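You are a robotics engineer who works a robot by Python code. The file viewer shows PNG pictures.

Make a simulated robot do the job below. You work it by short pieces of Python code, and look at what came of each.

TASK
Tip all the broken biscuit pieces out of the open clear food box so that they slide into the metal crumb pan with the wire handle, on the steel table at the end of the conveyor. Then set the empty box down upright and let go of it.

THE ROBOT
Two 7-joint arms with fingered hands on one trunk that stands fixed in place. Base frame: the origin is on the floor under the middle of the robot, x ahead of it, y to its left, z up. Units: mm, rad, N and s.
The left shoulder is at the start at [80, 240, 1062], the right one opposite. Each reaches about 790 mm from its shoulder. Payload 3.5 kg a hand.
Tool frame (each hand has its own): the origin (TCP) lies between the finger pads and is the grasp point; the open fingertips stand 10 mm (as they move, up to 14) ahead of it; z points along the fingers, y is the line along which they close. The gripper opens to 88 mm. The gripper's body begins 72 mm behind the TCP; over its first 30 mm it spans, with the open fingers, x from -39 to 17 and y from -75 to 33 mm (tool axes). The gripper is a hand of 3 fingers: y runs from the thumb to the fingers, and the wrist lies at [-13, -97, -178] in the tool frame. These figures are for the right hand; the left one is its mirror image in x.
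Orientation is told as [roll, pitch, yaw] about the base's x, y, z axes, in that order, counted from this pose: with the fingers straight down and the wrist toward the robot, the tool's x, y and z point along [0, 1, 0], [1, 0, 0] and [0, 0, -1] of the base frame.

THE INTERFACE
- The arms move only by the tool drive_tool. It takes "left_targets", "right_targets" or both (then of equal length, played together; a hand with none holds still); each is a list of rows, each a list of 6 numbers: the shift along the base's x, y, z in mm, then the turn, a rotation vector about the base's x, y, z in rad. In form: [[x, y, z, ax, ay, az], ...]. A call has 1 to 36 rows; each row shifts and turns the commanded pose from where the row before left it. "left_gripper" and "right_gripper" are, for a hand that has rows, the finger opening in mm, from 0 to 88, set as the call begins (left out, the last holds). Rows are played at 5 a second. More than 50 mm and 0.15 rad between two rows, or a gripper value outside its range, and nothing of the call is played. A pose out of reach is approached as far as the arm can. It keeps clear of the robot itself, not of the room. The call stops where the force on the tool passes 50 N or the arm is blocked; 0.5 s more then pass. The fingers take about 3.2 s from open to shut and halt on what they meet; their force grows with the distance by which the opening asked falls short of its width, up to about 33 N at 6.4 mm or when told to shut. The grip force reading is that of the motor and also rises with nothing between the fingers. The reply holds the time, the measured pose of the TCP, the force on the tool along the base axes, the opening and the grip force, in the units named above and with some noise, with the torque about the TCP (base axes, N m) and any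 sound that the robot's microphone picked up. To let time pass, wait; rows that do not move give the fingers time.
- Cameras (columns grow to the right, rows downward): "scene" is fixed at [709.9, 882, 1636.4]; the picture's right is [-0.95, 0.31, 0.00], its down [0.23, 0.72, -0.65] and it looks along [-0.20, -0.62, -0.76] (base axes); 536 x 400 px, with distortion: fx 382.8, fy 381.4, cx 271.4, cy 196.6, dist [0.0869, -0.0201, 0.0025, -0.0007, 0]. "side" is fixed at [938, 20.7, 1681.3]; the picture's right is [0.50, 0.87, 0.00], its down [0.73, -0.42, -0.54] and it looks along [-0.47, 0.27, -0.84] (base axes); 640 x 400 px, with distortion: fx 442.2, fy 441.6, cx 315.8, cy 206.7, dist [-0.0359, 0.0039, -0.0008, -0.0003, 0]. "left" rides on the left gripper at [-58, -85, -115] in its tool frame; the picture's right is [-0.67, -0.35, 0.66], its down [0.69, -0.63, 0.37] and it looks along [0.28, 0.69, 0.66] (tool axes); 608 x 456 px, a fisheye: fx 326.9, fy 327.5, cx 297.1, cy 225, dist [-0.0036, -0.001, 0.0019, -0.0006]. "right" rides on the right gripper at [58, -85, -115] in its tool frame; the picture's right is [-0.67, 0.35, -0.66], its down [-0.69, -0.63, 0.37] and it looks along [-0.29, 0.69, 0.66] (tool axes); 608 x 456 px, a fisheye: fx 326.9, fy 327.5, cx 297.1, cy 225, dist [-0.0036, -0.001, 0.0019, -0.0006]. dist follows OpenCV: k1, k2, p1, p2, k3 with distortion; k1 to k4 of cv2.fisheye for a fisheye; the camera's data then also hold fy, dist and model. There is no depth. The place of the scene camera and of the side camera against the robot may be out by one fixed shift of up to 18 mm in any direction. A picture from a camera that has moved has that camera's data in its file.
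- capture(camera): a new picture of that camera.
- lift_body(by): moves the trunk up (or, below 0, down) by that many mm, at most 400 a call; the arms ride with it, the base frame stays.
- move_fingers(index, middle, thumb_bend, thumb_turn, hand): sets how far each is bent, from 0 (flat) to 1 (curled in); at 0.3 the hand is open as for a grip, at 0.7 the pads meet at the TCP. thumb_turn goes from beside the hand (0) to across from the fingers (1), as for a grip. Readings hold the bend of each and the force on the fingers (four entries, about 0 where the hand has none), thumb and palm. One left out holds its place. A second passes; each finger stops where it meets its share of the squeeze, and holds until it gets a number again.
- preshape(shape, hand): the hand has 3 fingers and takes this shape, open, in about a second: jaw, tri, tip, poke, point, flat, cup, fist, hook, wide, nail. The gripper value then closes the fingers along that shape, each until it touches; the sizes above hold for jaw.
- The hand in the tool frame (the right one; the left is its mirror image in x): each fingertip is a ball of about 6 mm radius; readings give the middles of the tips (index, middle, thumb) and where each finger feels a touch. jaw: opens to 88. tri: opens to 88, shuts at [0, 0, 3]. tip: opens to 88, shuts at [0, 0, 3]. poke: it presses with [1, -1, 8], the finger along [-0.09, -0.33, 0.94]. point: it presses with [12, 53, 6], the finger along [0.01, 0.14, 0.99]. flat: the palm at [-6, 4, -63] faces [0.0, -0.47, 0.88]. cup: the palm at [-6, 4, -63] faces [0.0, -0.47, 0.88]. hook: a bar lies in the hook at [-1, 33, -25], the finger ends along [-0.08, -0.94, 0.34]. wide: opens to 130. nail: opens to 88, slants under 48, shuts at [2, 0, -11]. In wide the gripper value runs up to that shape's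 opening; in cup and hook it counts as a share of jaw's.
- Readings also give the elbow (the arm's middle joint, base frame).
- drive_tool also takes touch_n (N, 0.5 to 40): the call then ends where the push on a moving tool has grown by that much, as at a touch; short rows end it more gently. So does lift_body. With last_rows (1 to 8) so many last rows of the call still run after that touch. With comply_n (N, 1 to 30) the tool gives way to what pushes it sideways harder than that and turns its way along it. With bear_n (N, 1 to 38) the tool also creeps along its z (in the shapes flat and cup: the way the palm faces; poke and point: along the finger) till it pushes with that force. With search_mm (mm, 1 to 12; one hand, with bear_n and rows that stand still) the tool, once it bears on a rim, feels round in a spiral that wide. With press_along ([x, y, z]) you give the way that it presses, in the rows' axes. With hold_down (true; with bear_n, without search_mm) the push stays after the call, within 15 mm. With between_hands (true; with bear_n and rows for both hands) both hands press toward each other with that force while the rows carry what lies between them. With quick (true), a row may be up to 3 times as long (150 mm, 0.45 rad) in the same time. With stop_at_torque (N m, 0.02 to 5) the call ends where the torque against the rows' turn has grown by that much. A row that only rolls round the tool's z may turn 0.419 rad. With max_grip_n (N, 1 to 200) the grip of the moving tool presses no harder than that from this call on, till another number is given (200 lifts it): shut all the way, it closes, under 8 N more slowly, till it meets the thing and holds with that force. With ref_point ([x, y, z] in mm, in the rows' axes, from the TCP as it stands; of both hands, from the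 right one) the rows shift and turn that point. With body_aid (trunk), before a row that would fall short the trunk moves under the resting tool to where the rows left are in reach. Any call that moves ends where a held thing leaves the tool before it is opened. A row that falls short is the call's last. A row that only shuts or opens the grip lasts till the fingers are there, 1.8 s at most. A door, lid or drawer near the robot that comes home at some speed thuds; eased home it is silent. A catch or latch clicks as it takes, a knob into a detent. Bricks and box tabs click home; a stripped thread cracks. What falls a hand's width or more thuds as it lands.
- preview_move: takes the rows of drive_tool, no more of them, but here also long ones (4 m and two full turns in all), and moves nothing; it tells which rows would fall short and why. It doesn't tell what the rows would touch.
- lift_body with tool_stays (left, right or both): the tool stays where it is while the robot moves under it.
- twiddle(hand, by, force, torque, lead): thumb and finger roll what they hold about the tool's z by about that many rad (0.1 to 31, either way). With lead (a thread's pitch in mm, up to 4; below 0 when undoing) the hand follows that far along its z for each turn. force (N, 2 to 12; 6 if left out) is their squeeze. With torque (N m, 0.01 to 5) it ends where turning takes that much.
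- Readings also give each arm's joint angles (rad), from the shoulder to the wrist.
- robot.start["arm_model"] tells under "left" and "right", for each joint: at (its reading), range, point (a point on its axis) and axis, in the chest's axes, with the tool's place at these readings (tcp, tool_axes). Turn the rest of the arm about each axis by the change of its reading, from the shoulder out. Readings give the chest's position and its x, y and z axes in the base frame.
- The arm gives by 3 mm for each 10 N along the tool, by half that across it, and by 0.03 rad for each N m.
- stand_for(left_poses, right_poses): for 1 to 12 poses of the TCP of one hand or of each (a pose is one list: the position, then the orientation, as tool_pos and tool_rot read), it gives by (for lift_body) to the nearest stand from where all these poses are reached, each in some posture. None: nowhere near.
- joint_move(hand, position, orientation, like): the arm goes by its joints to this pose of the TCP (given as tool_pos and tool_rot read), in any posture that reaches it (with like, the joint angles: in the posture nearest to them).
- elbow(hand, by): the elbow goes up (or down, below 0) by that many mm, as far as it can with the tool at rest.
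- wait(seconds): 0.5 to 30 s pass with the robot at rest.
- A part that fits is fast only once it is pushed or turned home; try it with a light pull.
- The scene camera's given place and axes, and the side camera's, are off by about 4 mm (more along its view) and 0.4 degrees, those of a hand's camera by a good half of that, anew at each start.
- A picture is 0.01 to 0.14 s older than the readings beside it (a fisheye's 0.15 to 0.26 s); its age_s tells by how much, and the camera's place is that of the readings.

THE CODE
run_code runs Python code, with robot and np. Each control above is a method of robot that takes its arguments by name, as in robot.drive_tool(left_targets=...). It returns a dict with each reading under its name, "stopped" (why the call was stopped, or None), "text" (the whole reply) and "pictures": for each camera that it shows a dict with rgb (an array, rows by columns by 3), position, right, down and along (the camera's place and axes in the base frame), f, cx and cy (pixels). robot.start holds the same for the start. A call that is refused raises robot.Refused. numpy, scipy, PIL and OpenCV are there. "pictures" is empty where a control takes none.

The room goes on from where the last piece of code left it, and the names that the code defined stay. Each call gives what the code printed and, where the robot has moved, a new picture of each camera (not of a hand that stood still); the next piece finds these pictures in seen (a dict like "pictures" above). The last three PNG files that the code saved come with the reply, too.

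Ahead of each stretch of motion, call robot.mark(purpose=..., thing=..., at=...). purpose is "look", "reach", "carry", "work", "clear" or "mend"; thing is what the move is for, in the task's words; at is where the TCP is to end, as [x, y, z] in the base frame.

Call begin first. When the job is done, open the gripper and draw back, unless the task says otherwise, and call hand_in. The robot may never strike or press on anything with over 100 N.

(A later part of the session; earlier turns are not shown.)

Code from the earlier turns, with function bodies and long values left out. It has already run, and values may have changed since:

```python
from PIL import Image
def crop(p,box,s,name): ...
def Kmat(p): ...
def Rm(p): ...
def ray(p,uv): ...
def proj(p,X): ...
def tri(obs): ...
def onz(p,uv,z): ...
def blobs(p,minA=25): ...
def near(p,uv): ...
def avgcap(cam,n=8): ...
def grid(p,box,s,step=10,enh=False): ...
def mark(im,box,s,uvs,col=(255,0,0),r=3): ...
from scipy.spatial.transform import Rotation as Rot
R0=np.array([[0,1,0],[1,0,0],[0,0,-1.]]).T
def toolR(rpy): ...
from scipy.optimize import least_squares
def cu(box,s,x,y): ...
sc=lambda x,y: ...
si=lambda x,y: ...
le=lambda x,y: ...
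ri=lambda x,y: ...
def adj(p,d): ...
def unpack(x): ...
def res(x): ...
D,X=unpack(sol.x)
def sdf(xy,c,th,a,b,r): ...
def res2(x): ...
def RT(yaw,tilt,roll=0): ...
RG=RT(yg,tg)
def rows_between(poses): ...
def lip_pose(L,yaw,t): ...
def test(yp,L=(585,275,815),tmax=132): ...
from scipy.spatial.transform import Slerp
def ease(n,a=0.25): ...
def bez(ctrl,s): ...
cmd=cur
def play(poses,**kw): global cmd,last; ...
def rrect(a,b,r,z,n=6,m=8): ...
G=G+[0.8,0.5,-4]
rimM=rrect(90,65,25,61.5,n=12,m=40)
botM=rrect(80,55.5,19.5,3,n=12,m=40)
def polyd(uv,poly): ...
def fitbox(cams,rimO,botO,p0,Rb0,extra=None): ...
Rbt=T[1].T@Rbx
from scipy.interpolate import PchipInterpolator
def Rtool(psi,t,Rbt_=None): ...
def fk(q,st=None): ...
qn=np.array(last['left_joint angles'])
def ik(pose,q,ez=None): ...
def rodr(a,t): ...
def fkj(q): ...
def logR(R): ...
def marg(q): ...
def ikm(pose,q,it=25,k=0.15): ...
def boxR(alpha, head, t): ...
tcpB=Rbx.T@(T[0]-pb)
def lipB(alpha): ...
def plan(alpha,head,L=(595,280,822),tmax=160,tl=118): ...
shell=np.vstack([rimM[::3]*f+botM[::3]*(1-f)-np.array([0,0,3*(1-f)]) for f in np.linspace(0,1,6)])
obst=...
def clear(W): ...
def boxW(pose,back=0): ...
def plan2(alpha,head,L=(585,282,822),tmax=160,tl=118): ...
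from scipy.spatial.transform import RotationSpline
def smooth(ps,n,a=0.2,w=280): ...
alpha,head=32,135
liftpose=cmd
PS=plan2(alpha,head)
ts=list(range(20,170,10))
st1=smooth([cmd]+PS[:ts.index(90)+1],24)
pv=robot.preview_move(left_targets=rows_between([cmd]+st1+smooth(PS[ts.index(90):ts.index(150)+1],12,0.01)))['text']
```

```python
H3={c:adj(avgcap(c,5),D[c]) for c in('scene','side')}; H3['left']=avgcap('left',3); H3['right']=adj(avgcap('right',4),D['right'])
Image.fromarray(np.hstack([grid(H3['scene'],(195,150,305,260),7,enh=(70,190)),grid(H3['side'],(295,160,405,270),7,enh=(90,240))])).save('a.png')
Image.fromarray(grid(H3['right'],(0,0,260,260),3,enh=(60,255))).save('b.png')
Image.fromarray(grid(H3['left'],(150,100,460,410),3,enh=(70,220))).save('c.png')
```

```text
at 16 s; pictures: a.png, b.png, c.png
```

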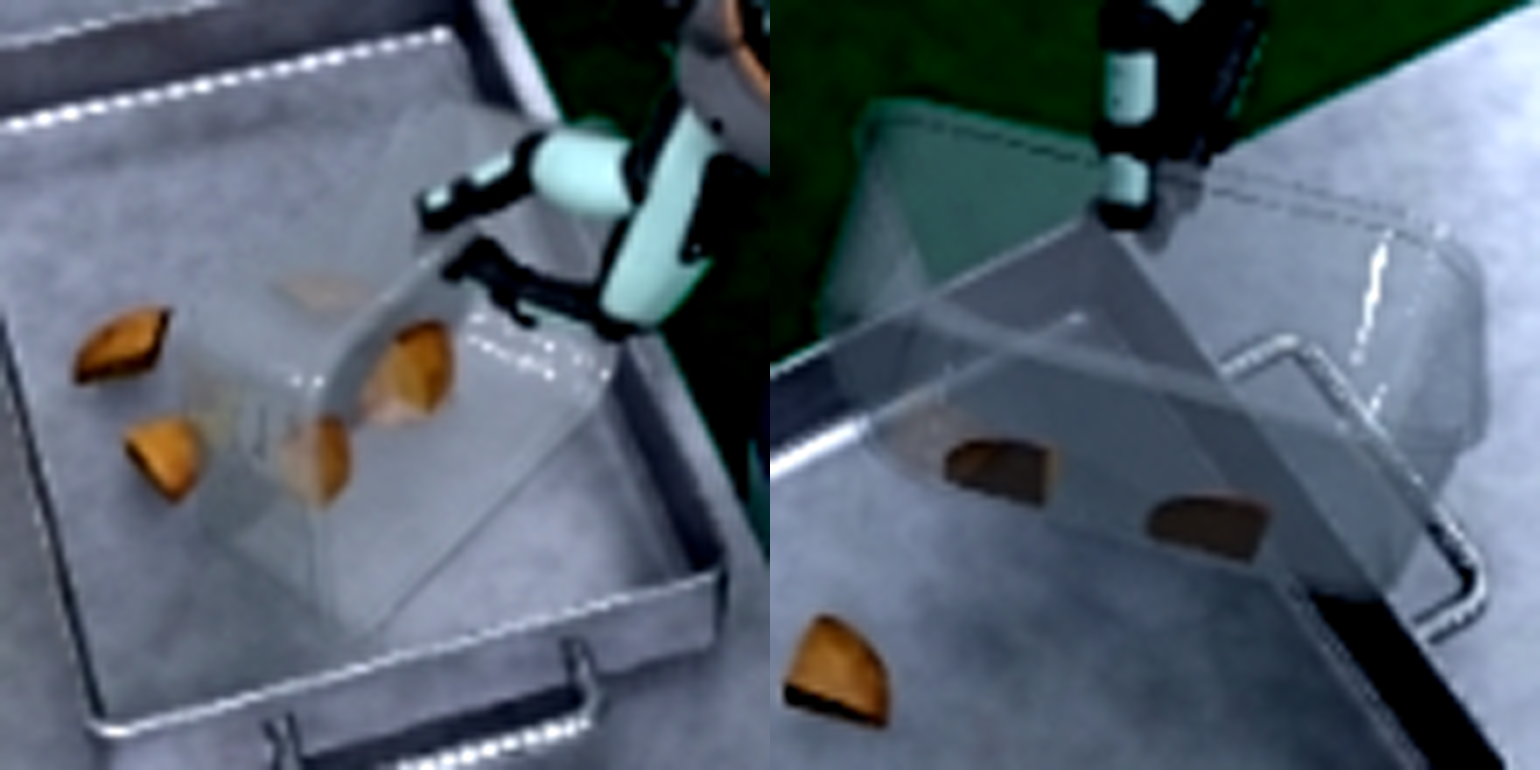

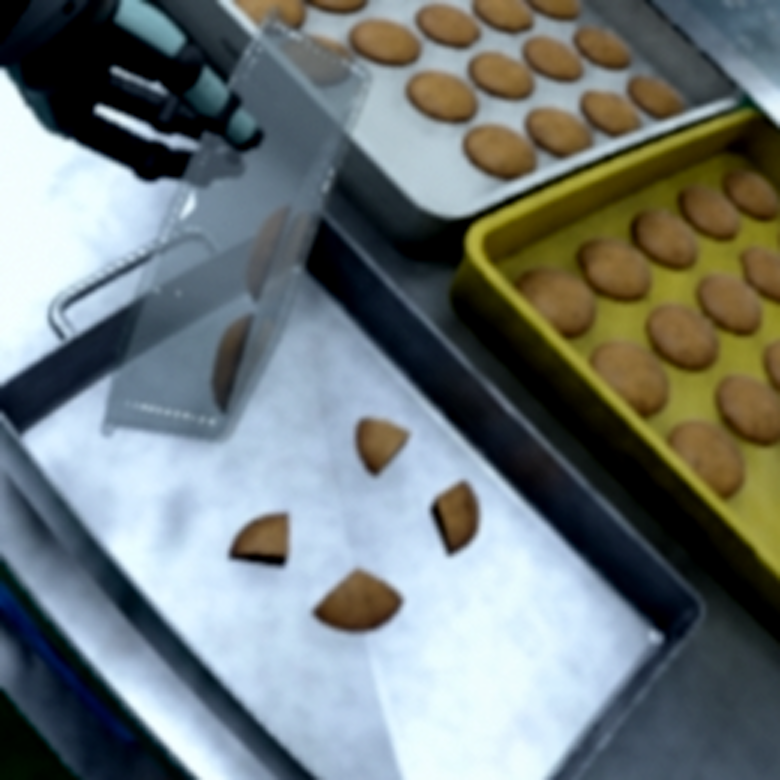

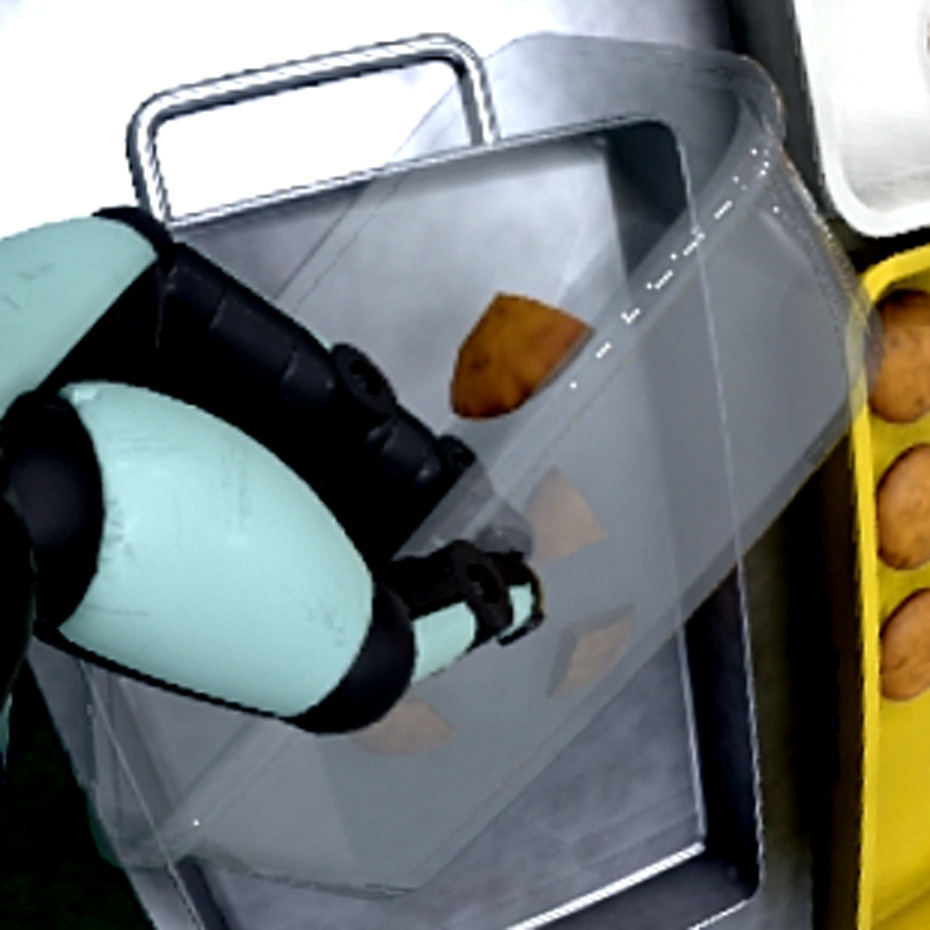

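```python
rimO={'scene':[cu((195,150),7,*p) for p in[(410,265),(335,350),(312,500),(345,635),(480,520),(595,410)]],
'side':[cu((295,160),7,p[0]-770,p[1]) for p in[(875,100),(1000,120),(1300,193),(1440,235),(1483,290),(1488,420),(825,290)]],
'right':[cu((0,0),3,*p) for p in[(272,18),(105,430),(160,240),(230,80)]],
'left':[cu((150,100),3,*p) for p in[(540,35),(680,46),(760,65),(380,178),(290,280),(120,862),(60,750)]]}
botO={'side':[cu((295,160),7,p[0]-770,p[1]) for p in[(1100,528),(1280,582),(1400,585),(1100,358)]],
'right':[cu((0,0),3,*p) for p in[(368,75),(230,432),(300,265)]],
'left':[cu((150,100),3,*p) for p in[(878,340),(720,580),(550,765),(410,893)]]}
def showfit(H,pb,Rb_,views):
    W=np.vstack([rimM,botM])@Rb_.T+pb; ims=[]
    for c,box,s in views:
        im=grid(H[c],box,s); mark(im,box,s,proj(H[c],W[::4]),r=1); ims.append(im)
    Image.fromarray(np.vstack([np.hstack(ims[:2]),np.hstack(ims[2:])])).save('a.png')
def pourang(R):
    g=R.T@[0,0,-1]; n=R[:,2]; return np.degrees([np.arctan2(-g[0],g[1]),np.arctan2(n[1],n[0]),np.arccos(n[2])]).round(1)
T3=(np.array(last['left_tool_pos']),toolR(last['left_tool_rot']))
Rg=T3[1]@Rbt@Rot.from_euler('xz',[20,20],degrees=True).as_matrix()
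pb3,Rb3=fitbox(H3,rimO,botO,T3[0]-Rg@tcpB,Rg)
Rbt3=T3[1].T@Rb3; tcpB3=Rb3.T@(T3[0]-pb3); print('tcp in box',tcpB3,'alpha,head,tilt',pourang(Rb3),np.degrees(logR(Rbt.T@Rbt3)))
print('lip',(np.array([[-80,52,61],[-65,61,61],[-25,61,61],[28,61,61],[65,61,61]])@Rb3.T+pb3).round())
for o in([('side',cu((295,160),7,1000-770,470)),('right',cu((0,0),3,232,360))],[('side',cu((295,160),7,1210-770,525)),('right',cu((0,0),3,268,250)),('left',cu((150,100),3,515,360))]):
    x,e=tri([(H3[c],u) for c,u in o]); print(x,e,(Rb3.T@(x-pb3)).round())
showfit(H3,pb3,Rb3,(('scene',(200,150,300,250),6),('side',(300,160,400,260),6),('left',(150,100,450,400),2),('right',(0,0,150,150),4)))
```

```text
rms 2.961126894251863
tcp in box [ -0.41562825 -54.2031731   50.99239507] alpha,head,tilt [  6.2 130.3  83.2] [ 8.04610385 -2.27236418 26.02100776]
lip [[485. 286. 872.]
 [496. 297. 865.]
 [527. 323. 869.]
 [567. 356. 875.]
 [596. 380. 879.]]
[551.9 273.4 880.9] [[0.1, -0.1], [0.1, 0.2]] [-36.  42.   9.]
[600.7 314.2 888.7] [[-0.0, -0.3], [-1.6, 1.1], [4.1, 0.2]] [28. 41.  9.]
at 16 s; pictures: a.png
```

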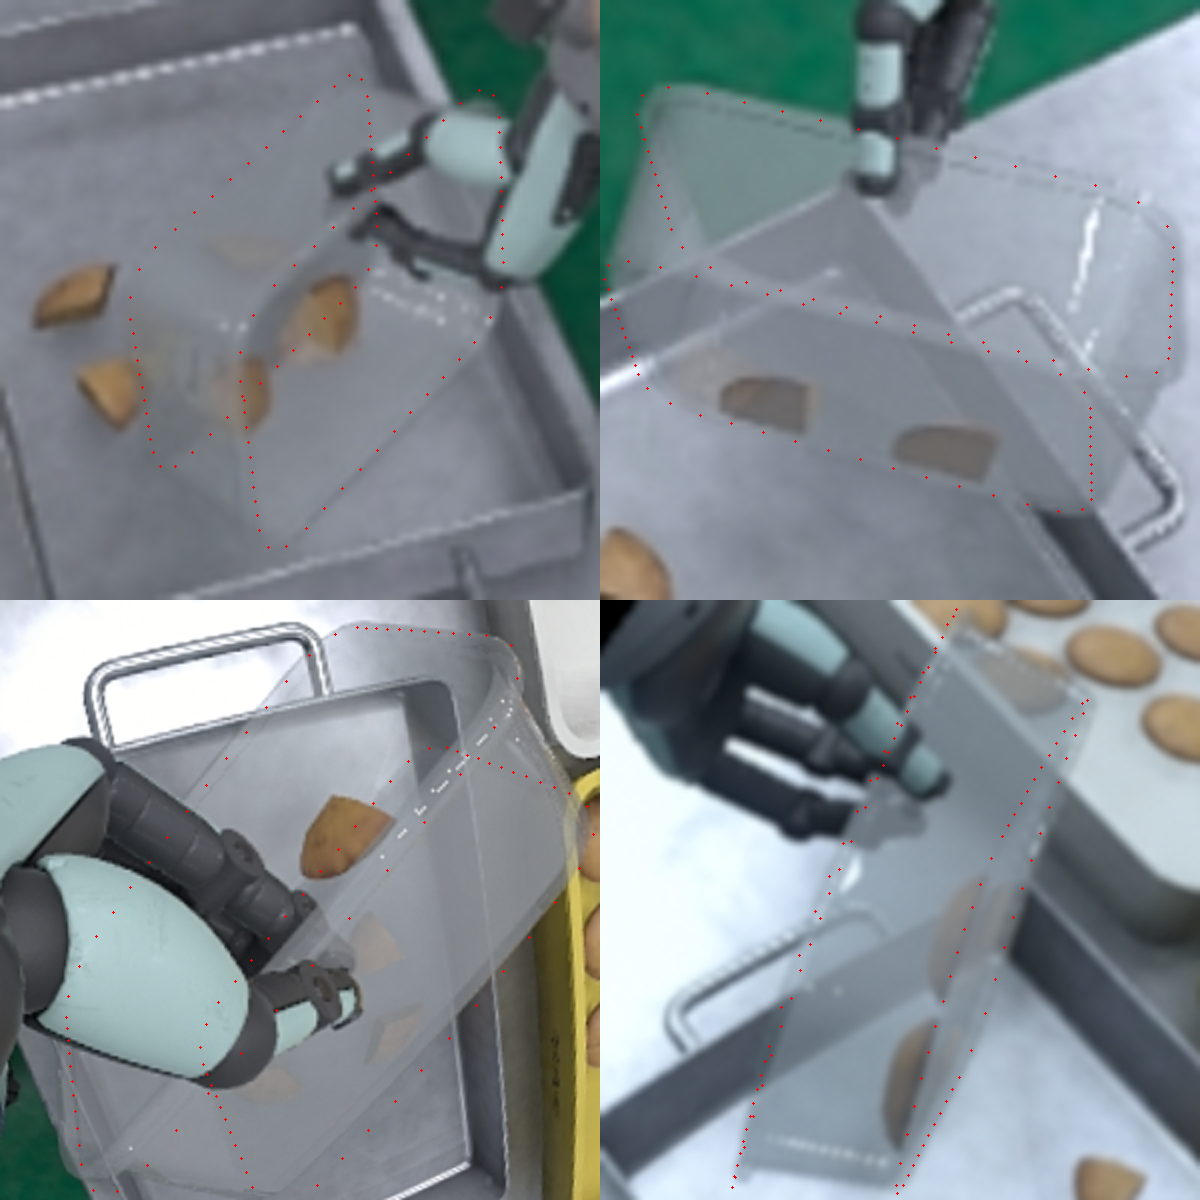

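```python
def fitbox(cams,rimO,botO,p0,Rb0,Tp=None,n=8):
    def f(x):
        R=Rot.from_rotvec(x[3:]).as_matrix()@Rb0; r=[]
        for M,O in((rimM,rimO),(botM,botO)):
            W=M@R.T+x[:3]
            for c in O:
                pl=proj(cams[c],W); r+=[polyd(u,pl)/(3 if c=='left' else .7) for u in O[c]]
        if Tp is not None: r+=list((R.T@(Tp-x[:3])-[0,-58,48])/[4,2,6])
        return r
    rng=np.random.default_rng(0)
    s=min((least_squares(f,np.r_[p0,0,0,0]+rng.normal(size=6)*[3,3,3,.08,.08,.08]*(i>0),x_scale=[1,1,1,.01,.01,.01],loss='cauchy',f_scale=2,max_nfev=40) for i in range(n)),key=lambda s:s.cost); print('res',np.round(s.fun,1))
    return s.x[:3],Rot.from_rotvec(s.x[3:]).as_matrix()@Rb0
pb3,Rb3=fitbox(H3,rimO,botO,pb3,Rb3,T3[0])
Rbt3=T3[1].T@Rb3; tcpB3=Rb3.T@(T3[0]-pb3); print('tcp in box',tcpB3,'alpha,head,tilt',pourang(Rb3),np.degrees(logR(Rbt.T@Rbt3)))
print('lip',(np.array([[-80,52,61],[-65,61,61],[-25,61,61],[28,61,61],[65,61,61]])@Rb3.T+pb3).round())
showfit(H3,pb3,Rb3,(('scene',(200,150,300,250),6),('side',(300,160,400,260),6),('left',(150,100,450,400),2),('right',(0,0,150,150),4)))
```

```text
res [  1.5  -0.3   1.1  -1.4  -0.1   0.9  -2.2  -2.   -0.1  -0.1  -1.7  -0.6
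 -16.6  -3.6  -1.7   1.1   0.3  -0.3   0.   -0.5   0.9   1.6   0.9   5.7
   1.2  -0.4  -1.5  -2.2  -0.1   1.3   0.3  -2.6  -1.7  -1.3  -0.2   0.2
   1.6   0.5]
tcp in box [  0.70396471 -54.83200873  50.76186227] alpha,head,tilt [  9.9 129.8  83.3] [ 7.89855372 -1.5375148  22.31372448]
lip [[489. 292. 868.]
 [501. 303. 861.]
 [532. 327. 868.]
 [572. 360. 877.]
 [601. 383. 883.]]
at 16 s; pictures: a.png
```

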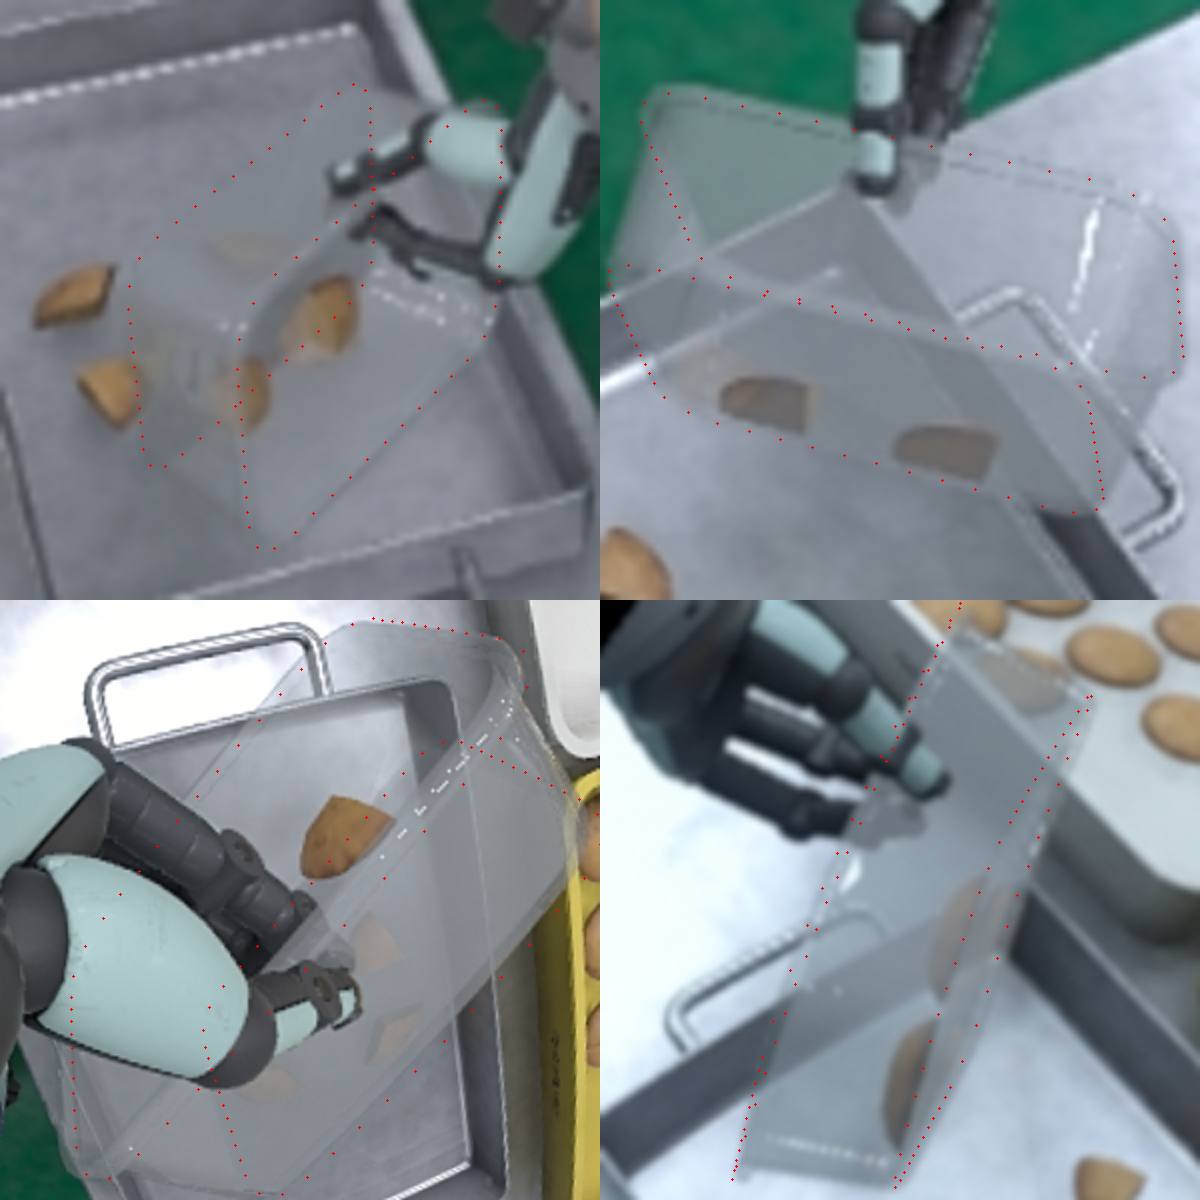

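```python
p90=cmd
def boxW2(pose,back=0,yaw=0):
    Wt=(shell-[0,-57,48])@(Rbt3@Rot.from_euler('xz',[back,yaw],degrees=True).as_matrix()).T
    return Wt@pose[1].T+pose[0]+[-2,0,2]
def plan3(hd,dyaw,pe=(566,298,942),dmax=70):
    ax=np.array([-np.sin(np.radians(hd)),np.cos(np.radians(hd)),0]); pe=np.array(pe,float); ps=[]
    for d in range(5,dmax+1,5):
        fx=np.sin(min(1,d/25)*np.pi/2); fz=.5-.5*np.cos(min(1,d/28)*np.pi)
        p=p90[0]+(pe-p90[0])*[fx,fx,fz]+np.array([-.64,.77,-.25])*max(0,d-30)*.55
        ps.append((p,Rot.from_euler('z',dyaw*min(1,d/25),degrees=True).as_matrix()@rodr(ax,np.radians(d))@p90[1]))
    return ps
for dyaw in(-10,-6,-3,0,3):
    ps=plan3(132,dyaw)
    print(dyaw,robot.preview_move(left_targets=rows_between([cmd]+ps+ps[-2::-1]+[p90]+PS[5::-1]+[liftpose,(G,RG)]))['text'].split('\n')[0])
for d,p in zip(range(5,71,5),plan3(132,-3)):
    print(d,p[0].round(),[clear(boxW2(p,b,y)) for b,y in((0,0),(d*.5,0),(d*.5,9),(d*.5,-12))])
```

```text
-10 left hand would fall short: row 5, 6, 7, 8, 9, 10, 11, 12, 13, 14, 15, 16, 17, 18, 19, 20, 21, 22, 23 (row 5: joint 1, 5 at its end (1 is at the shoulder); short by 5.0 mm and 0.052 rad; another posture of the arm reaches the last pose; with body_aid the robot looks for a place from which the rows are in reach)
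-6 left hand would fall short: row 6, 7, 8, 9, 10, 11, 12, 13, 14, 15, 16, 17, 18, 19, 20, 21, 22, 23 (row 6: joint 1, 5 at its end (1 is at the shoulder); short by 4.0 mm and 0.105 rad; another posture of the arm reaches the last pose; with body_aid the robot looks for a place from which the rows are in reach)
-3 left hand would fall short: row 14, 25 (row 14: joint 1, 2 at its end (1 is at the shoulder); short by 3.0 mm and 0.087 rad; another posture of the arm reaches the last pose; with body_aid the robot looks for a place from which the rows are in reach)
0 left hand would fall short: row 14 (row 14: joint 1, 2 at its end (1 is at the shoulder); short by 3.0 mm and 0.087 rad; another posture of the arm reaches the last pose; with body_aid the robot looks for a place from which the rows are in reach)
3 left hand would fall short: row 14 (row 14: joint 1, 2 at its end (1 is at the shoulder); short by 2.0 mm and 0.07 rad; another posture of the arm reaches the last pose; with body_aid the robot looks for a place from which the rows are in reach)
5 [557. 308. 979.] [(37, 'pan+y'), (37, 'pan+y'), (31, 'pan+y'), (37, 'pan+y')]
10 [561. 304. 971.] [(32, 'pan+y'), (30, 'pan+y'), (22, 'pan+y'), (33, 'pan+y')]
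15 [564. 301. 960.] [(25, 'pan+y'), (21, 'pan+y'), (13, 'pan+y'), (27, 'pan+y')]
20 [565. 299. 950.] [(21, 'pan+y'), (12, 'pan+y'), (9, 'pan+y'), (21, 'pan+y')]
25 [566. 298. 943.] [(16, 'pieces'), (8, 'pan+y'), (11, 'pan+y'), (17, 'pan+y')]
30 [566. 298. 942.] [(18, 'pieces'), (9, 'pan+y'), (13, 'pan+y'), (17, 'pan+y')]
35 [564. 300. 941.] [(21, 'pieces'), (10, 'pan+y'), (13, 'pan+y'), (16, 'pan+y')]
40 [562. 302. 941.] [(25, 'pieces'), (10, 'pan+y'), (14, 'pan+y'), (15, 'pan+y')]
45 [561. 304. 940.] [(30, 'pieces'), (11, 'pan+y'), (16, 'pan+y'), (14, 'pan+y')]
50 [559. 306. 939.] [(35, 'pan+x'), (11, 'pan+y'), (17, 'pan+y'), (14, 'pieces')]
55 [557. 309. 939.] [(38, 'pan+x'), (11, 'pan+y'), (18, 'pan+y'), (13, 'pieces')]
60 [555. 311. 938.] [(42, 'pan+x'), (11, 'pan+y'), (19, 'pan+y'), (13, 'pan+y')]
65 [554. 313. 937.] [(47, 'pan+x'), (12, 'pan+y'), (21, 'pan+y'), (11, 'pan+y')]
70 [552. 315. 936.] [(53, 'pan+x'), (13, 'pan+y'), (22, 'pan+y'), (11, 'pan+y')]
at 16 s; pictures: scene, side
```

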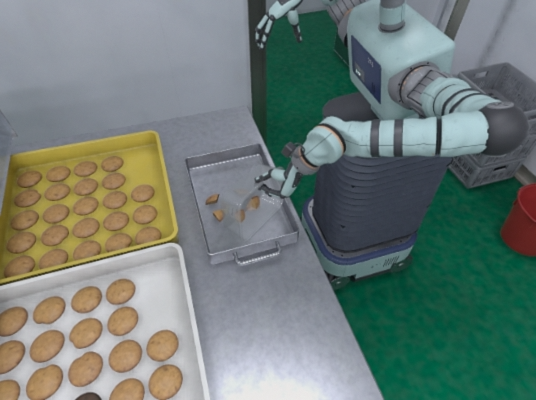

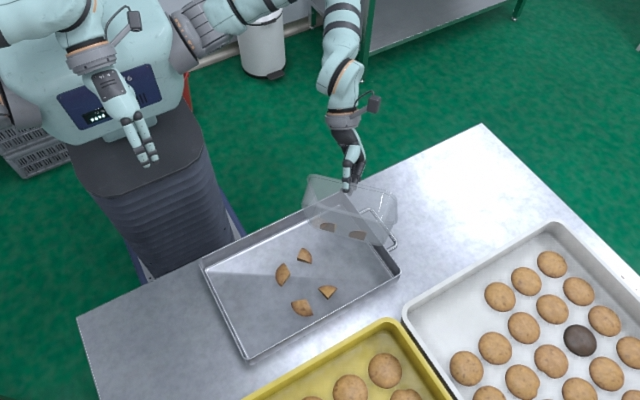

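```python
P3=plan3(132,2,(566,294,943))
st2=smooth([cmd]+P3[:8],17)
pv=robot.preview_move(left_targets=rows_between([cmd]+st2+P3[8:13]))['text']; print(pv)
if pv.startswith('every'):
    robot.mark(purpose='work',thing='tip the broken biscuit pieces from the food box into the metal crumb pan',at=st2[-1][0].round().tolist())
    r=play(st2)
```

```text
every row is in reach
left fingertips at the last pose, as now bent (base frame): [[559.0, 311.0, 941.0], [550.0, 300.0, 938.0], [550.0, 311.0, 945.0]]
17 rows, max 6.6 0.054
stopped None
time_s: 19.8
left_tool_pos: [561.4, 298.0, 943.8]
left_tool_rot: [-2.38, 1.095, 0.091]
left_force: [-0.4, 0.5, -0.2]
left_moment: [0.04, 0.05, -0.04]
left_gripper_width: 0.1
left_grip_force: 33.0
left_shape: jaw
left_bend: [0.7, 0.71, 0.69, 1.0]
left_finger forces: [21.1, 10.7, 0.0, 0.1, 31.0, 0.0]
left_fingertips: [[-4.7, 3.6, 3.3], [10.4, 2.1, 2.3], [-0.1, -6.6, 1.7]]
left_touch: [[-5.3, 1.3, 2.7], [10.4, -1.2, 1.3], [1.0, -2.9, 0.1]]
left_joint angles: [-0.77, 2.323, 0.333, 2.007, 1.731, 0.768, 2.543]
left_elbow: [218.6, 467.4, 1193.1]
left joints allow a turn about the tool's z of: [1.047, -0.175]
trunk travel left (down, up): [-153.0, 301.0]
chest position: [46.2, 1.0, 1071.0]
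chest axes: [[0.9707, -0.0003, -0.2403], [0.0, 1.0, -0.0013], [0.2403, 0.0013, 0.9707]]
aim [562.5 298.2 941.6] rot err [ 0.005 -0.002 -0.003]
at 20 s; pictures: scene, left, side
```

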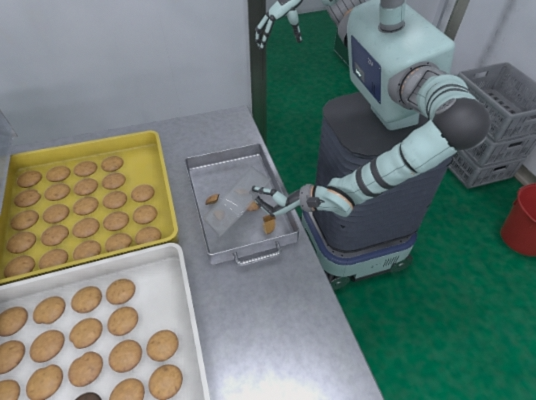

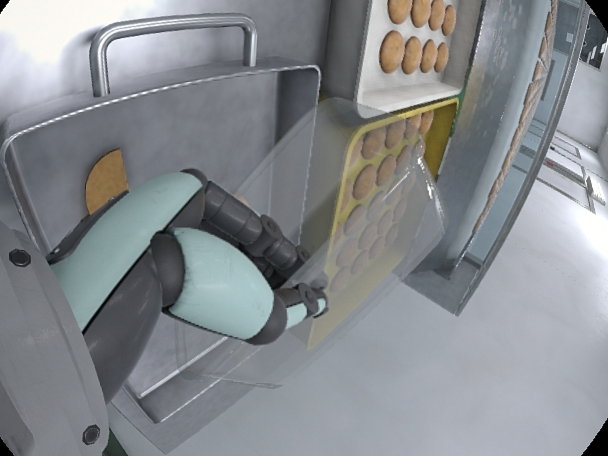

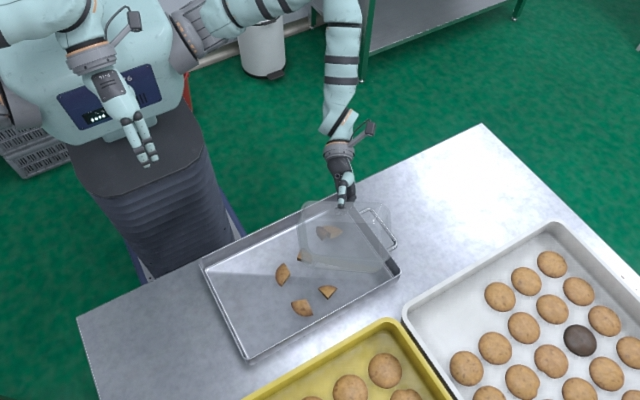

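```python
H4={c:adj(avgcap(c,5),D[c]) for c in('scene','side')}; H4['left']=avgcap('left',3); H4['right']=adj(avgcap('right',4),D['right'])
Image.fromarray(np.hstack([grid(H4['scene'],(195,155,305,265),7,enh=(50,200)),grid(H4['side'],(290,185,400,295),7,enh=(70,240))])).save('a.png')
Image.fromarray(grid(H4['right'],(0,0,260,260),3,enh=(40,255))).save('b.png')
```

```text
at 20 s; pictures: a.png, b.png
```

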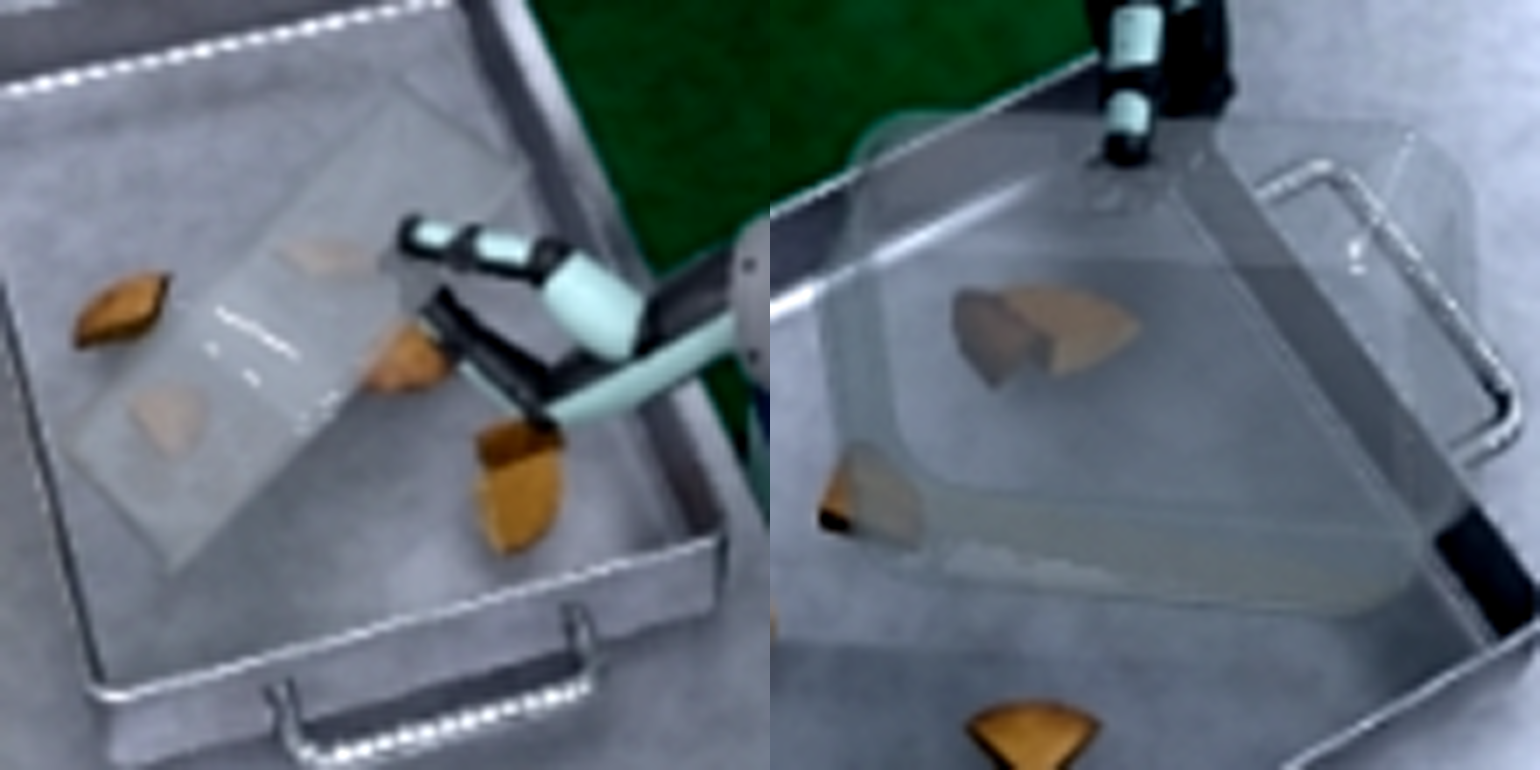

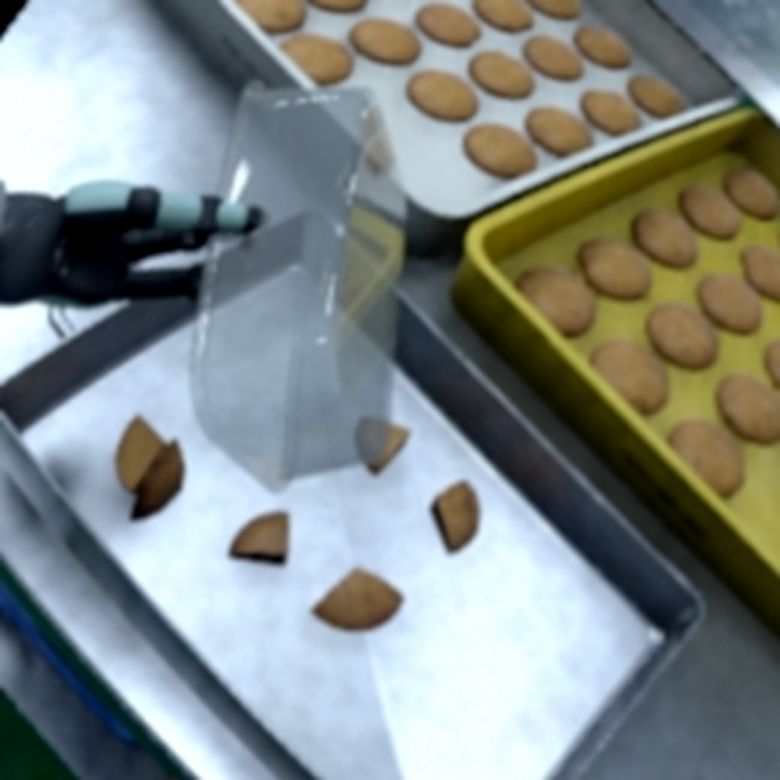

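```python
RE=RT(1.12,-0.26); PE=np.array([572,522,888.])
back=[cmd]+P3[6::-1]+[p90]+PS[6:0:-1]+[((PS[0][0]+[0,2,0]),RT(1.17,-0.12,-0.1)),(np.array([572,503,918.]),RT(1.13,-0.22,-0.02)),(PE,RE)]
print([np.round(Rot.from_matrix(p[1]@R0.T).as_euler('xyz'),2) for p in back[-6:]])
st3=smooth(back,33,0.15)
pv=robot.preview_move(left_targets=rows_between([cmd]+st3+[(np.array([574,528,850.]),RE),(np.array([574,528,820.]),RE)]))['text']; print(pv)
print([min(clear(boxW(p)),clear(boxW2(p,10,0))) for p in st3])
if pv.startswith('every'):
    robot.mark(purpose='carry',thing='empty food box',at=[574,528,826])
    r=play(st3)
```

```text
[array([-0.34,  0.43,  1.41]), array([-0.28,  0.26,  1.32]), array([-0.19,  0.13,  1.29]), array([-0.1 , -0.12,  1.17]), array([-0.02, -0.22,  1.13]), array([ 0.  , -0.26,  1.12])]
every row is in reach
left fingertips at the last pose, as now bent (base frame): [[579.0, 529.0, 820.0], [565.0, 535.0, 821.0], [570.0, 523.0, 820.0]]
[(18, 'pieces'), (17, 'pieces'), (16, 'pieces'), (15, 'pieces'), (11, 'pan+y'), (12, 'pan+y'), (20, 'pan+y'), (30, 'pan+y'), (33, 'pan-x'), (34, 'pan-x'), (29, 'pan+y'), (24, 'pan+y'), (21, 'pan+y'), (23, 'pan+y'), (23, 'pan+y'), (21, 'pan+y'), (18, 'pan+y'), (25, 'pan+y'), (30, 'handle'), (37, 'handle'), (51, 'handle'), (65, 'handle'), (72, 'floor'), (72, 'floor'), (74, 'floor'), (70, 'trays'), (66, 'trays'), (63, 'trays'), (61, 'trays'), (58, 'trays'), (48, 'floor'), (41, 'floor'), (39, 'floor')]
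33 rows, max 20.9 0.1
stopped None
time_s: 26.8
left_tool_pos: [570.0, 523.2, 890.7]
left_tool_rot: [0.002, -0.259, 1.125]
left_force: [-0.5, -0.6, -0.6]
left_moment: [-0.01, 0.03, 0.0]
left_gripper_width: 0.1
left_grip_force: 33.4
left_shape: jaw
left_bend: [0.71, 0.7, 0.69, 1.0]
left_finger forces: [20.7, 13.2, 0.0, 0.0, 33.6, 0.0]
left_fingertips: [[-4.6, 1.5, 2.7], [9.8, 5.2, 3.8], [1.8, -5.8, 1.2]]
left_touch: [[-3.1, -0.9, 1.6], [10.7, 2.0, 3.2], [1.4, -2.8, 1.9]]
left_joint angles: [-0.86, 2.471, 0.592, 1.557, 1.471, -1.237, 2.36]
left_elbow: [255.9, 434.6, 1201.4]
left joints allow a turn about the tool's z of: [1.047, -0.524]
trunk travel left (down, up): [-153.0, 301.0]
chest position: [46.6, 1.1, 1070.9]
chest axes: [[0.9706, -0.0003, -0.2407], [0.0, 1.0, -0.0014], [0.2407, 0.0014, 0.9706]]
aim [572. 522. 888.] rot err [-0.     0.002  0.006]
at 27 s; pictures: scene, left, side
```

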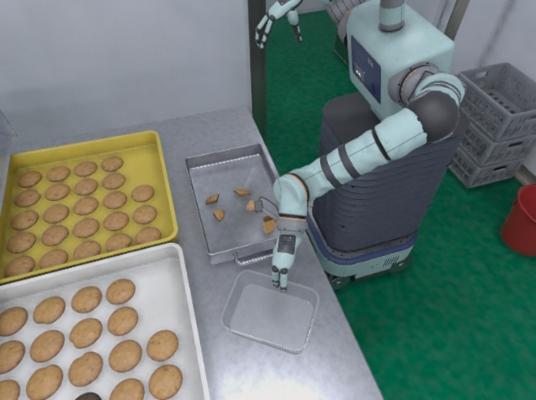

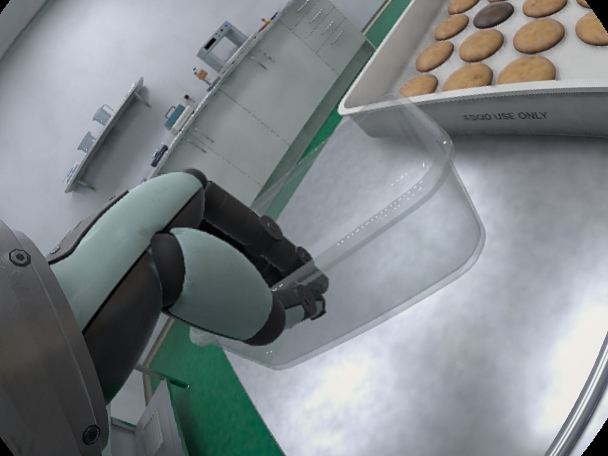

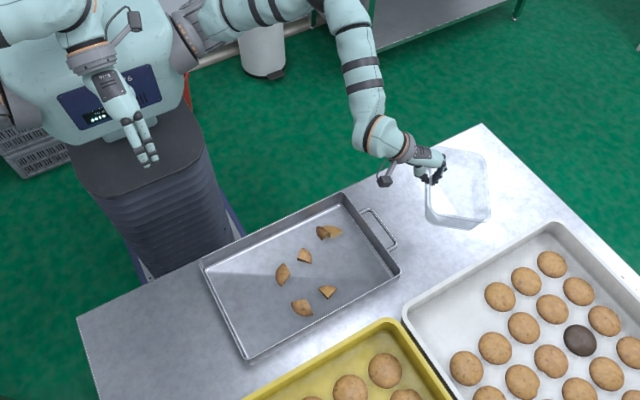

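```python
Tn=(np.array(last['left_tool_pos']),toolR(last['left_tool_rot'])); print(np.degrees(Rot.from_matrix(Tn[1]@Rbt).as_euler('xyz')))
zs=list(np.arange(883,834,-5))+[834,831,828.5,826.5,825,823.5,822,820.5,819]
poses=[]
for z in zs:
    f=min(1,(888-z)/45); poses.append((np.array([572-3*f,522+9*f,z]),RT(1.12+0.07*f,-0.26-0.03*f,0.03*f)))
print(np.degrees(Rot.from_matrix(poses[-1][1]@Rbt).as_euler('xyz')))
pv=robot.preview_move(left_targets=rows_between([cmd]+poses))['text']; print(pv)
if pv.startswith('every'):
    robot.mark(purpose='carry',thing='empty food box',at=[569,531,826])
    r=play(poses,touch_n=3.5)
```

```text
[ -8.38025629   0.99881184 -36.85732386]
[ -6.93311807   2.85555205 -32.6494786 ]
every row is in reach
left fingertips at the last pose, as now bent (base frame): [[573.0, 532.0, 819.0], [561.0, 541.0, 819.0], [564.0, 527.0, 819.0]]
19 rows, max 5.1 0.01
stopped stopped in row 17 (left hand): the force on the tool changed by as much as was asked; the commanded pose now lies on the row's line, as far along as the tool got
time_s: 30.7
left_tool_pos: [567.8, 530.7, 827.5]
left_tool_rot: [0.03, -0.291, 1.188]
left_force: [-0.5, -0.9, 1.5]
left_moment: [-0.06, -0.02, 0.0]
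left_gripper_width: 0.1
left_grip_force: 33.1
left_shape: jaw
left_bend: [0.71, 0.71, 0.68, 1.0]
left_finger forces: [22.9, 11.1, 0.0, 0.1, 34.3, 0.1]
left_fingertips: [[-4.6, 1.5, 2.7], [8.8, 3.0, 1.5], [-1.3, -6.8, 2.1]]
left_touch: [[-5.2, 0.4, 2.2], [8.4, -0.1, 2.1], [-0.3, -2.2, 1.9]]
left_joint angles: [-1.114, 2.557, 0.695, 1.449, 1.415, -1.262, 2.505]
left_elbow: [287.7, 429.6, 1157.4]
left joints allow a turn about the tool's z of: [1.396, 0.0]
trunk travel left (down, up): [-153.0, 302.0]
chest position: [46.6, 0.8, 1070.4]
chest axes: [[0.9705, -0.0003, -0.2412], [0.0, 1.0, -0.0011], [0.2412, 0.001, 0.9705]]
stopped in row 17 (left hand): the force on the tool changed by as much as was asked; the commanded pose now lies on the row's line, as far along as the tool got
aim [569 531 819] rot err [ 0.001 -0.    -0.002]
at 31 s; pictures: scene, left, side
```

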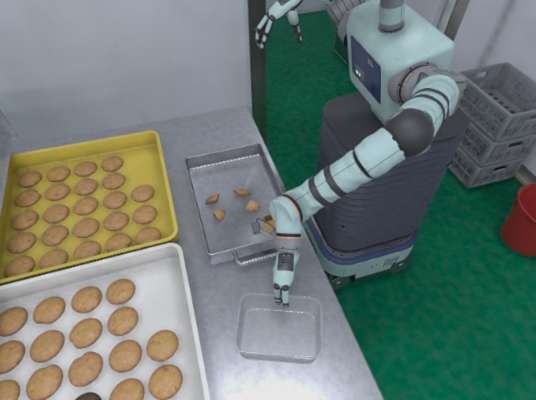

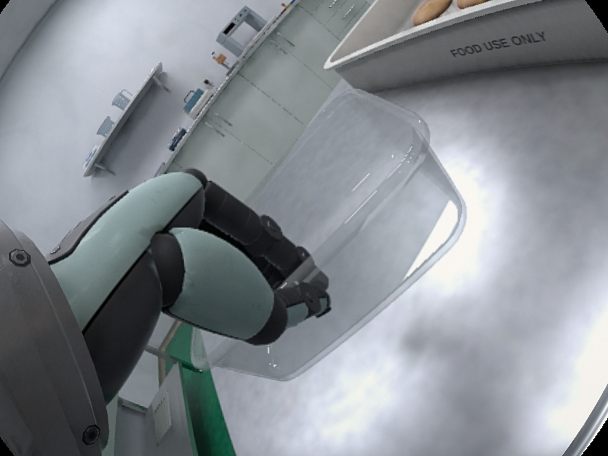

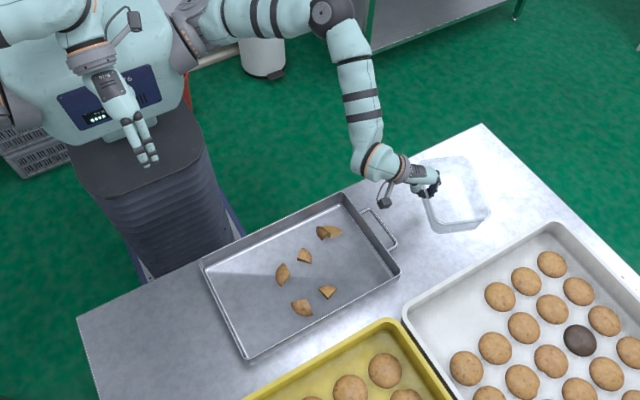

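```python
cmd=(np.array([569,531,825.]),cmd[1]); end=np.array([480,470,1030.])
robot.mark(purpose='clear',thing='empty food box',at=end.tolist())
r=play([cmd]*5,left_gripper=44)
p0=cmd[0]
poses=[(bez([p0,p0+[-2,-6,130],end],s),RT(1.19-0.35*s*s,-0.29*(1-s*s),0.03*(1-s))) for s in ease(11,0.35)[1:]]
pv=robot.preview_move(left_targets=rows_between([cmd]+poses))['text']; print(pv)
if pv.startswith('every') and r['left_gripper_width']>38 and max(r['left_finger forces'])<0.6:
    r=play(poses)
    F={c:adj(avgcap(c,5),D[c]) for c in('scene','side')}
    Image.fromarray(np.hstack([grid(F['scene'],(175,135,335,375),4),grid(F['side'],(260,130,500,370),4)])).save('a.png')
```

```text
5 rows, max 0.0 0.0
stopped None
time_s: 33.0
left_tool_pos: [567.8, 530.9, 827.2]
left_tool_rot: [0.031, -0.293, 1.188]
left_force: [-0.8, 0.9, -0.1]
left_mean force: [0.02, -0.13, 0.24]
left_moment: [-0.01, 0.01, -0.01]
left_gripper_width: 43.1
left_grip_force: 0.1
left_shape: jaw
left_bend: [0.5, 0.5, 0.5, 1.0]
left_finger forces: [0.1, 0.0, 0.1, 0.1, 0.0, 0.1]
left_fingertips: [[-5.2, 28.0, 3.0], [8.5, 28.1, 3.5], [-0.3, -29.1, 1.8]]
left_joint angles: [-1.114, 2.559, 0.695, 1.449, 1.417, -1.264, 2.505]
left_elbow: [287.7, 429.6, 1157.4]
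left joints allow a turn about the tool's z of: [1.396, 0.0]
trunk travel left (down, up): [-153.0, 302.0]
chest position: [46.8, 0.9, 1070.4]
chest axes: [[0.9704, -0.0003, -0.2414], [0.0, 1.0, -0.0013], [0.2414, 0.0012, 0.9704]]
aim [569. 531. 825.] rot err [ 0.003 -0.    -0.002]
every row is in reach
left fingertips at the last pose, as now bent (base frame): [[501.0, 488.0, 1030.0], [491.0, 497.0, 1030.0], [459.0, 449.0, 1031.0]]
11 rows, max 32.8 0.09
stopped None
time_s: 35.7
left_tool_pos: [479.5, 470.9, 1032.5]
left_tool_rot: [-0.001, 0.0, 0.838]
left_force: [1.4, -0.2, -0.3]
left_moment: [0.03, -0.03, 0.01]
left_gripper_width: 43.2
left_grip_force: 0.1
left_shape: jaw
left_bend: [0.5, 0.5, 0.5, 1.0]
left_finger forces: [0.0, 0.0, 0.0, 0.0, 0.1, 0.0]
left_fingertips: [[-5.2, 28.0, 3.0], [8.5, 28.1, 3.5], [-0.3, -29.1, 1.8]]
left_joint angles: [-0.398, 1.957, 0.881, 1.866, 1.913, -1.801, 1.881]
left_elbow: [134.9, 513.9, 1175.5]
left joints allow a turn about the tool's z of: [1.571, -1.222]
trunk travel left (down, up): [-153.0, 302.0]
chest position: [46.1, 1.2, 1070.5]
chest axes: [[0.9706, -0.0003, -0.2406], [0.0, 1.0, -0.0015], [0.2406, 0.0015, 0.9706]]
aim [ 480.  470. 1030.] rot err [-0.001 -0.001 -0.002]
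at 36 s; pictures: scene, left, side, a.png
```

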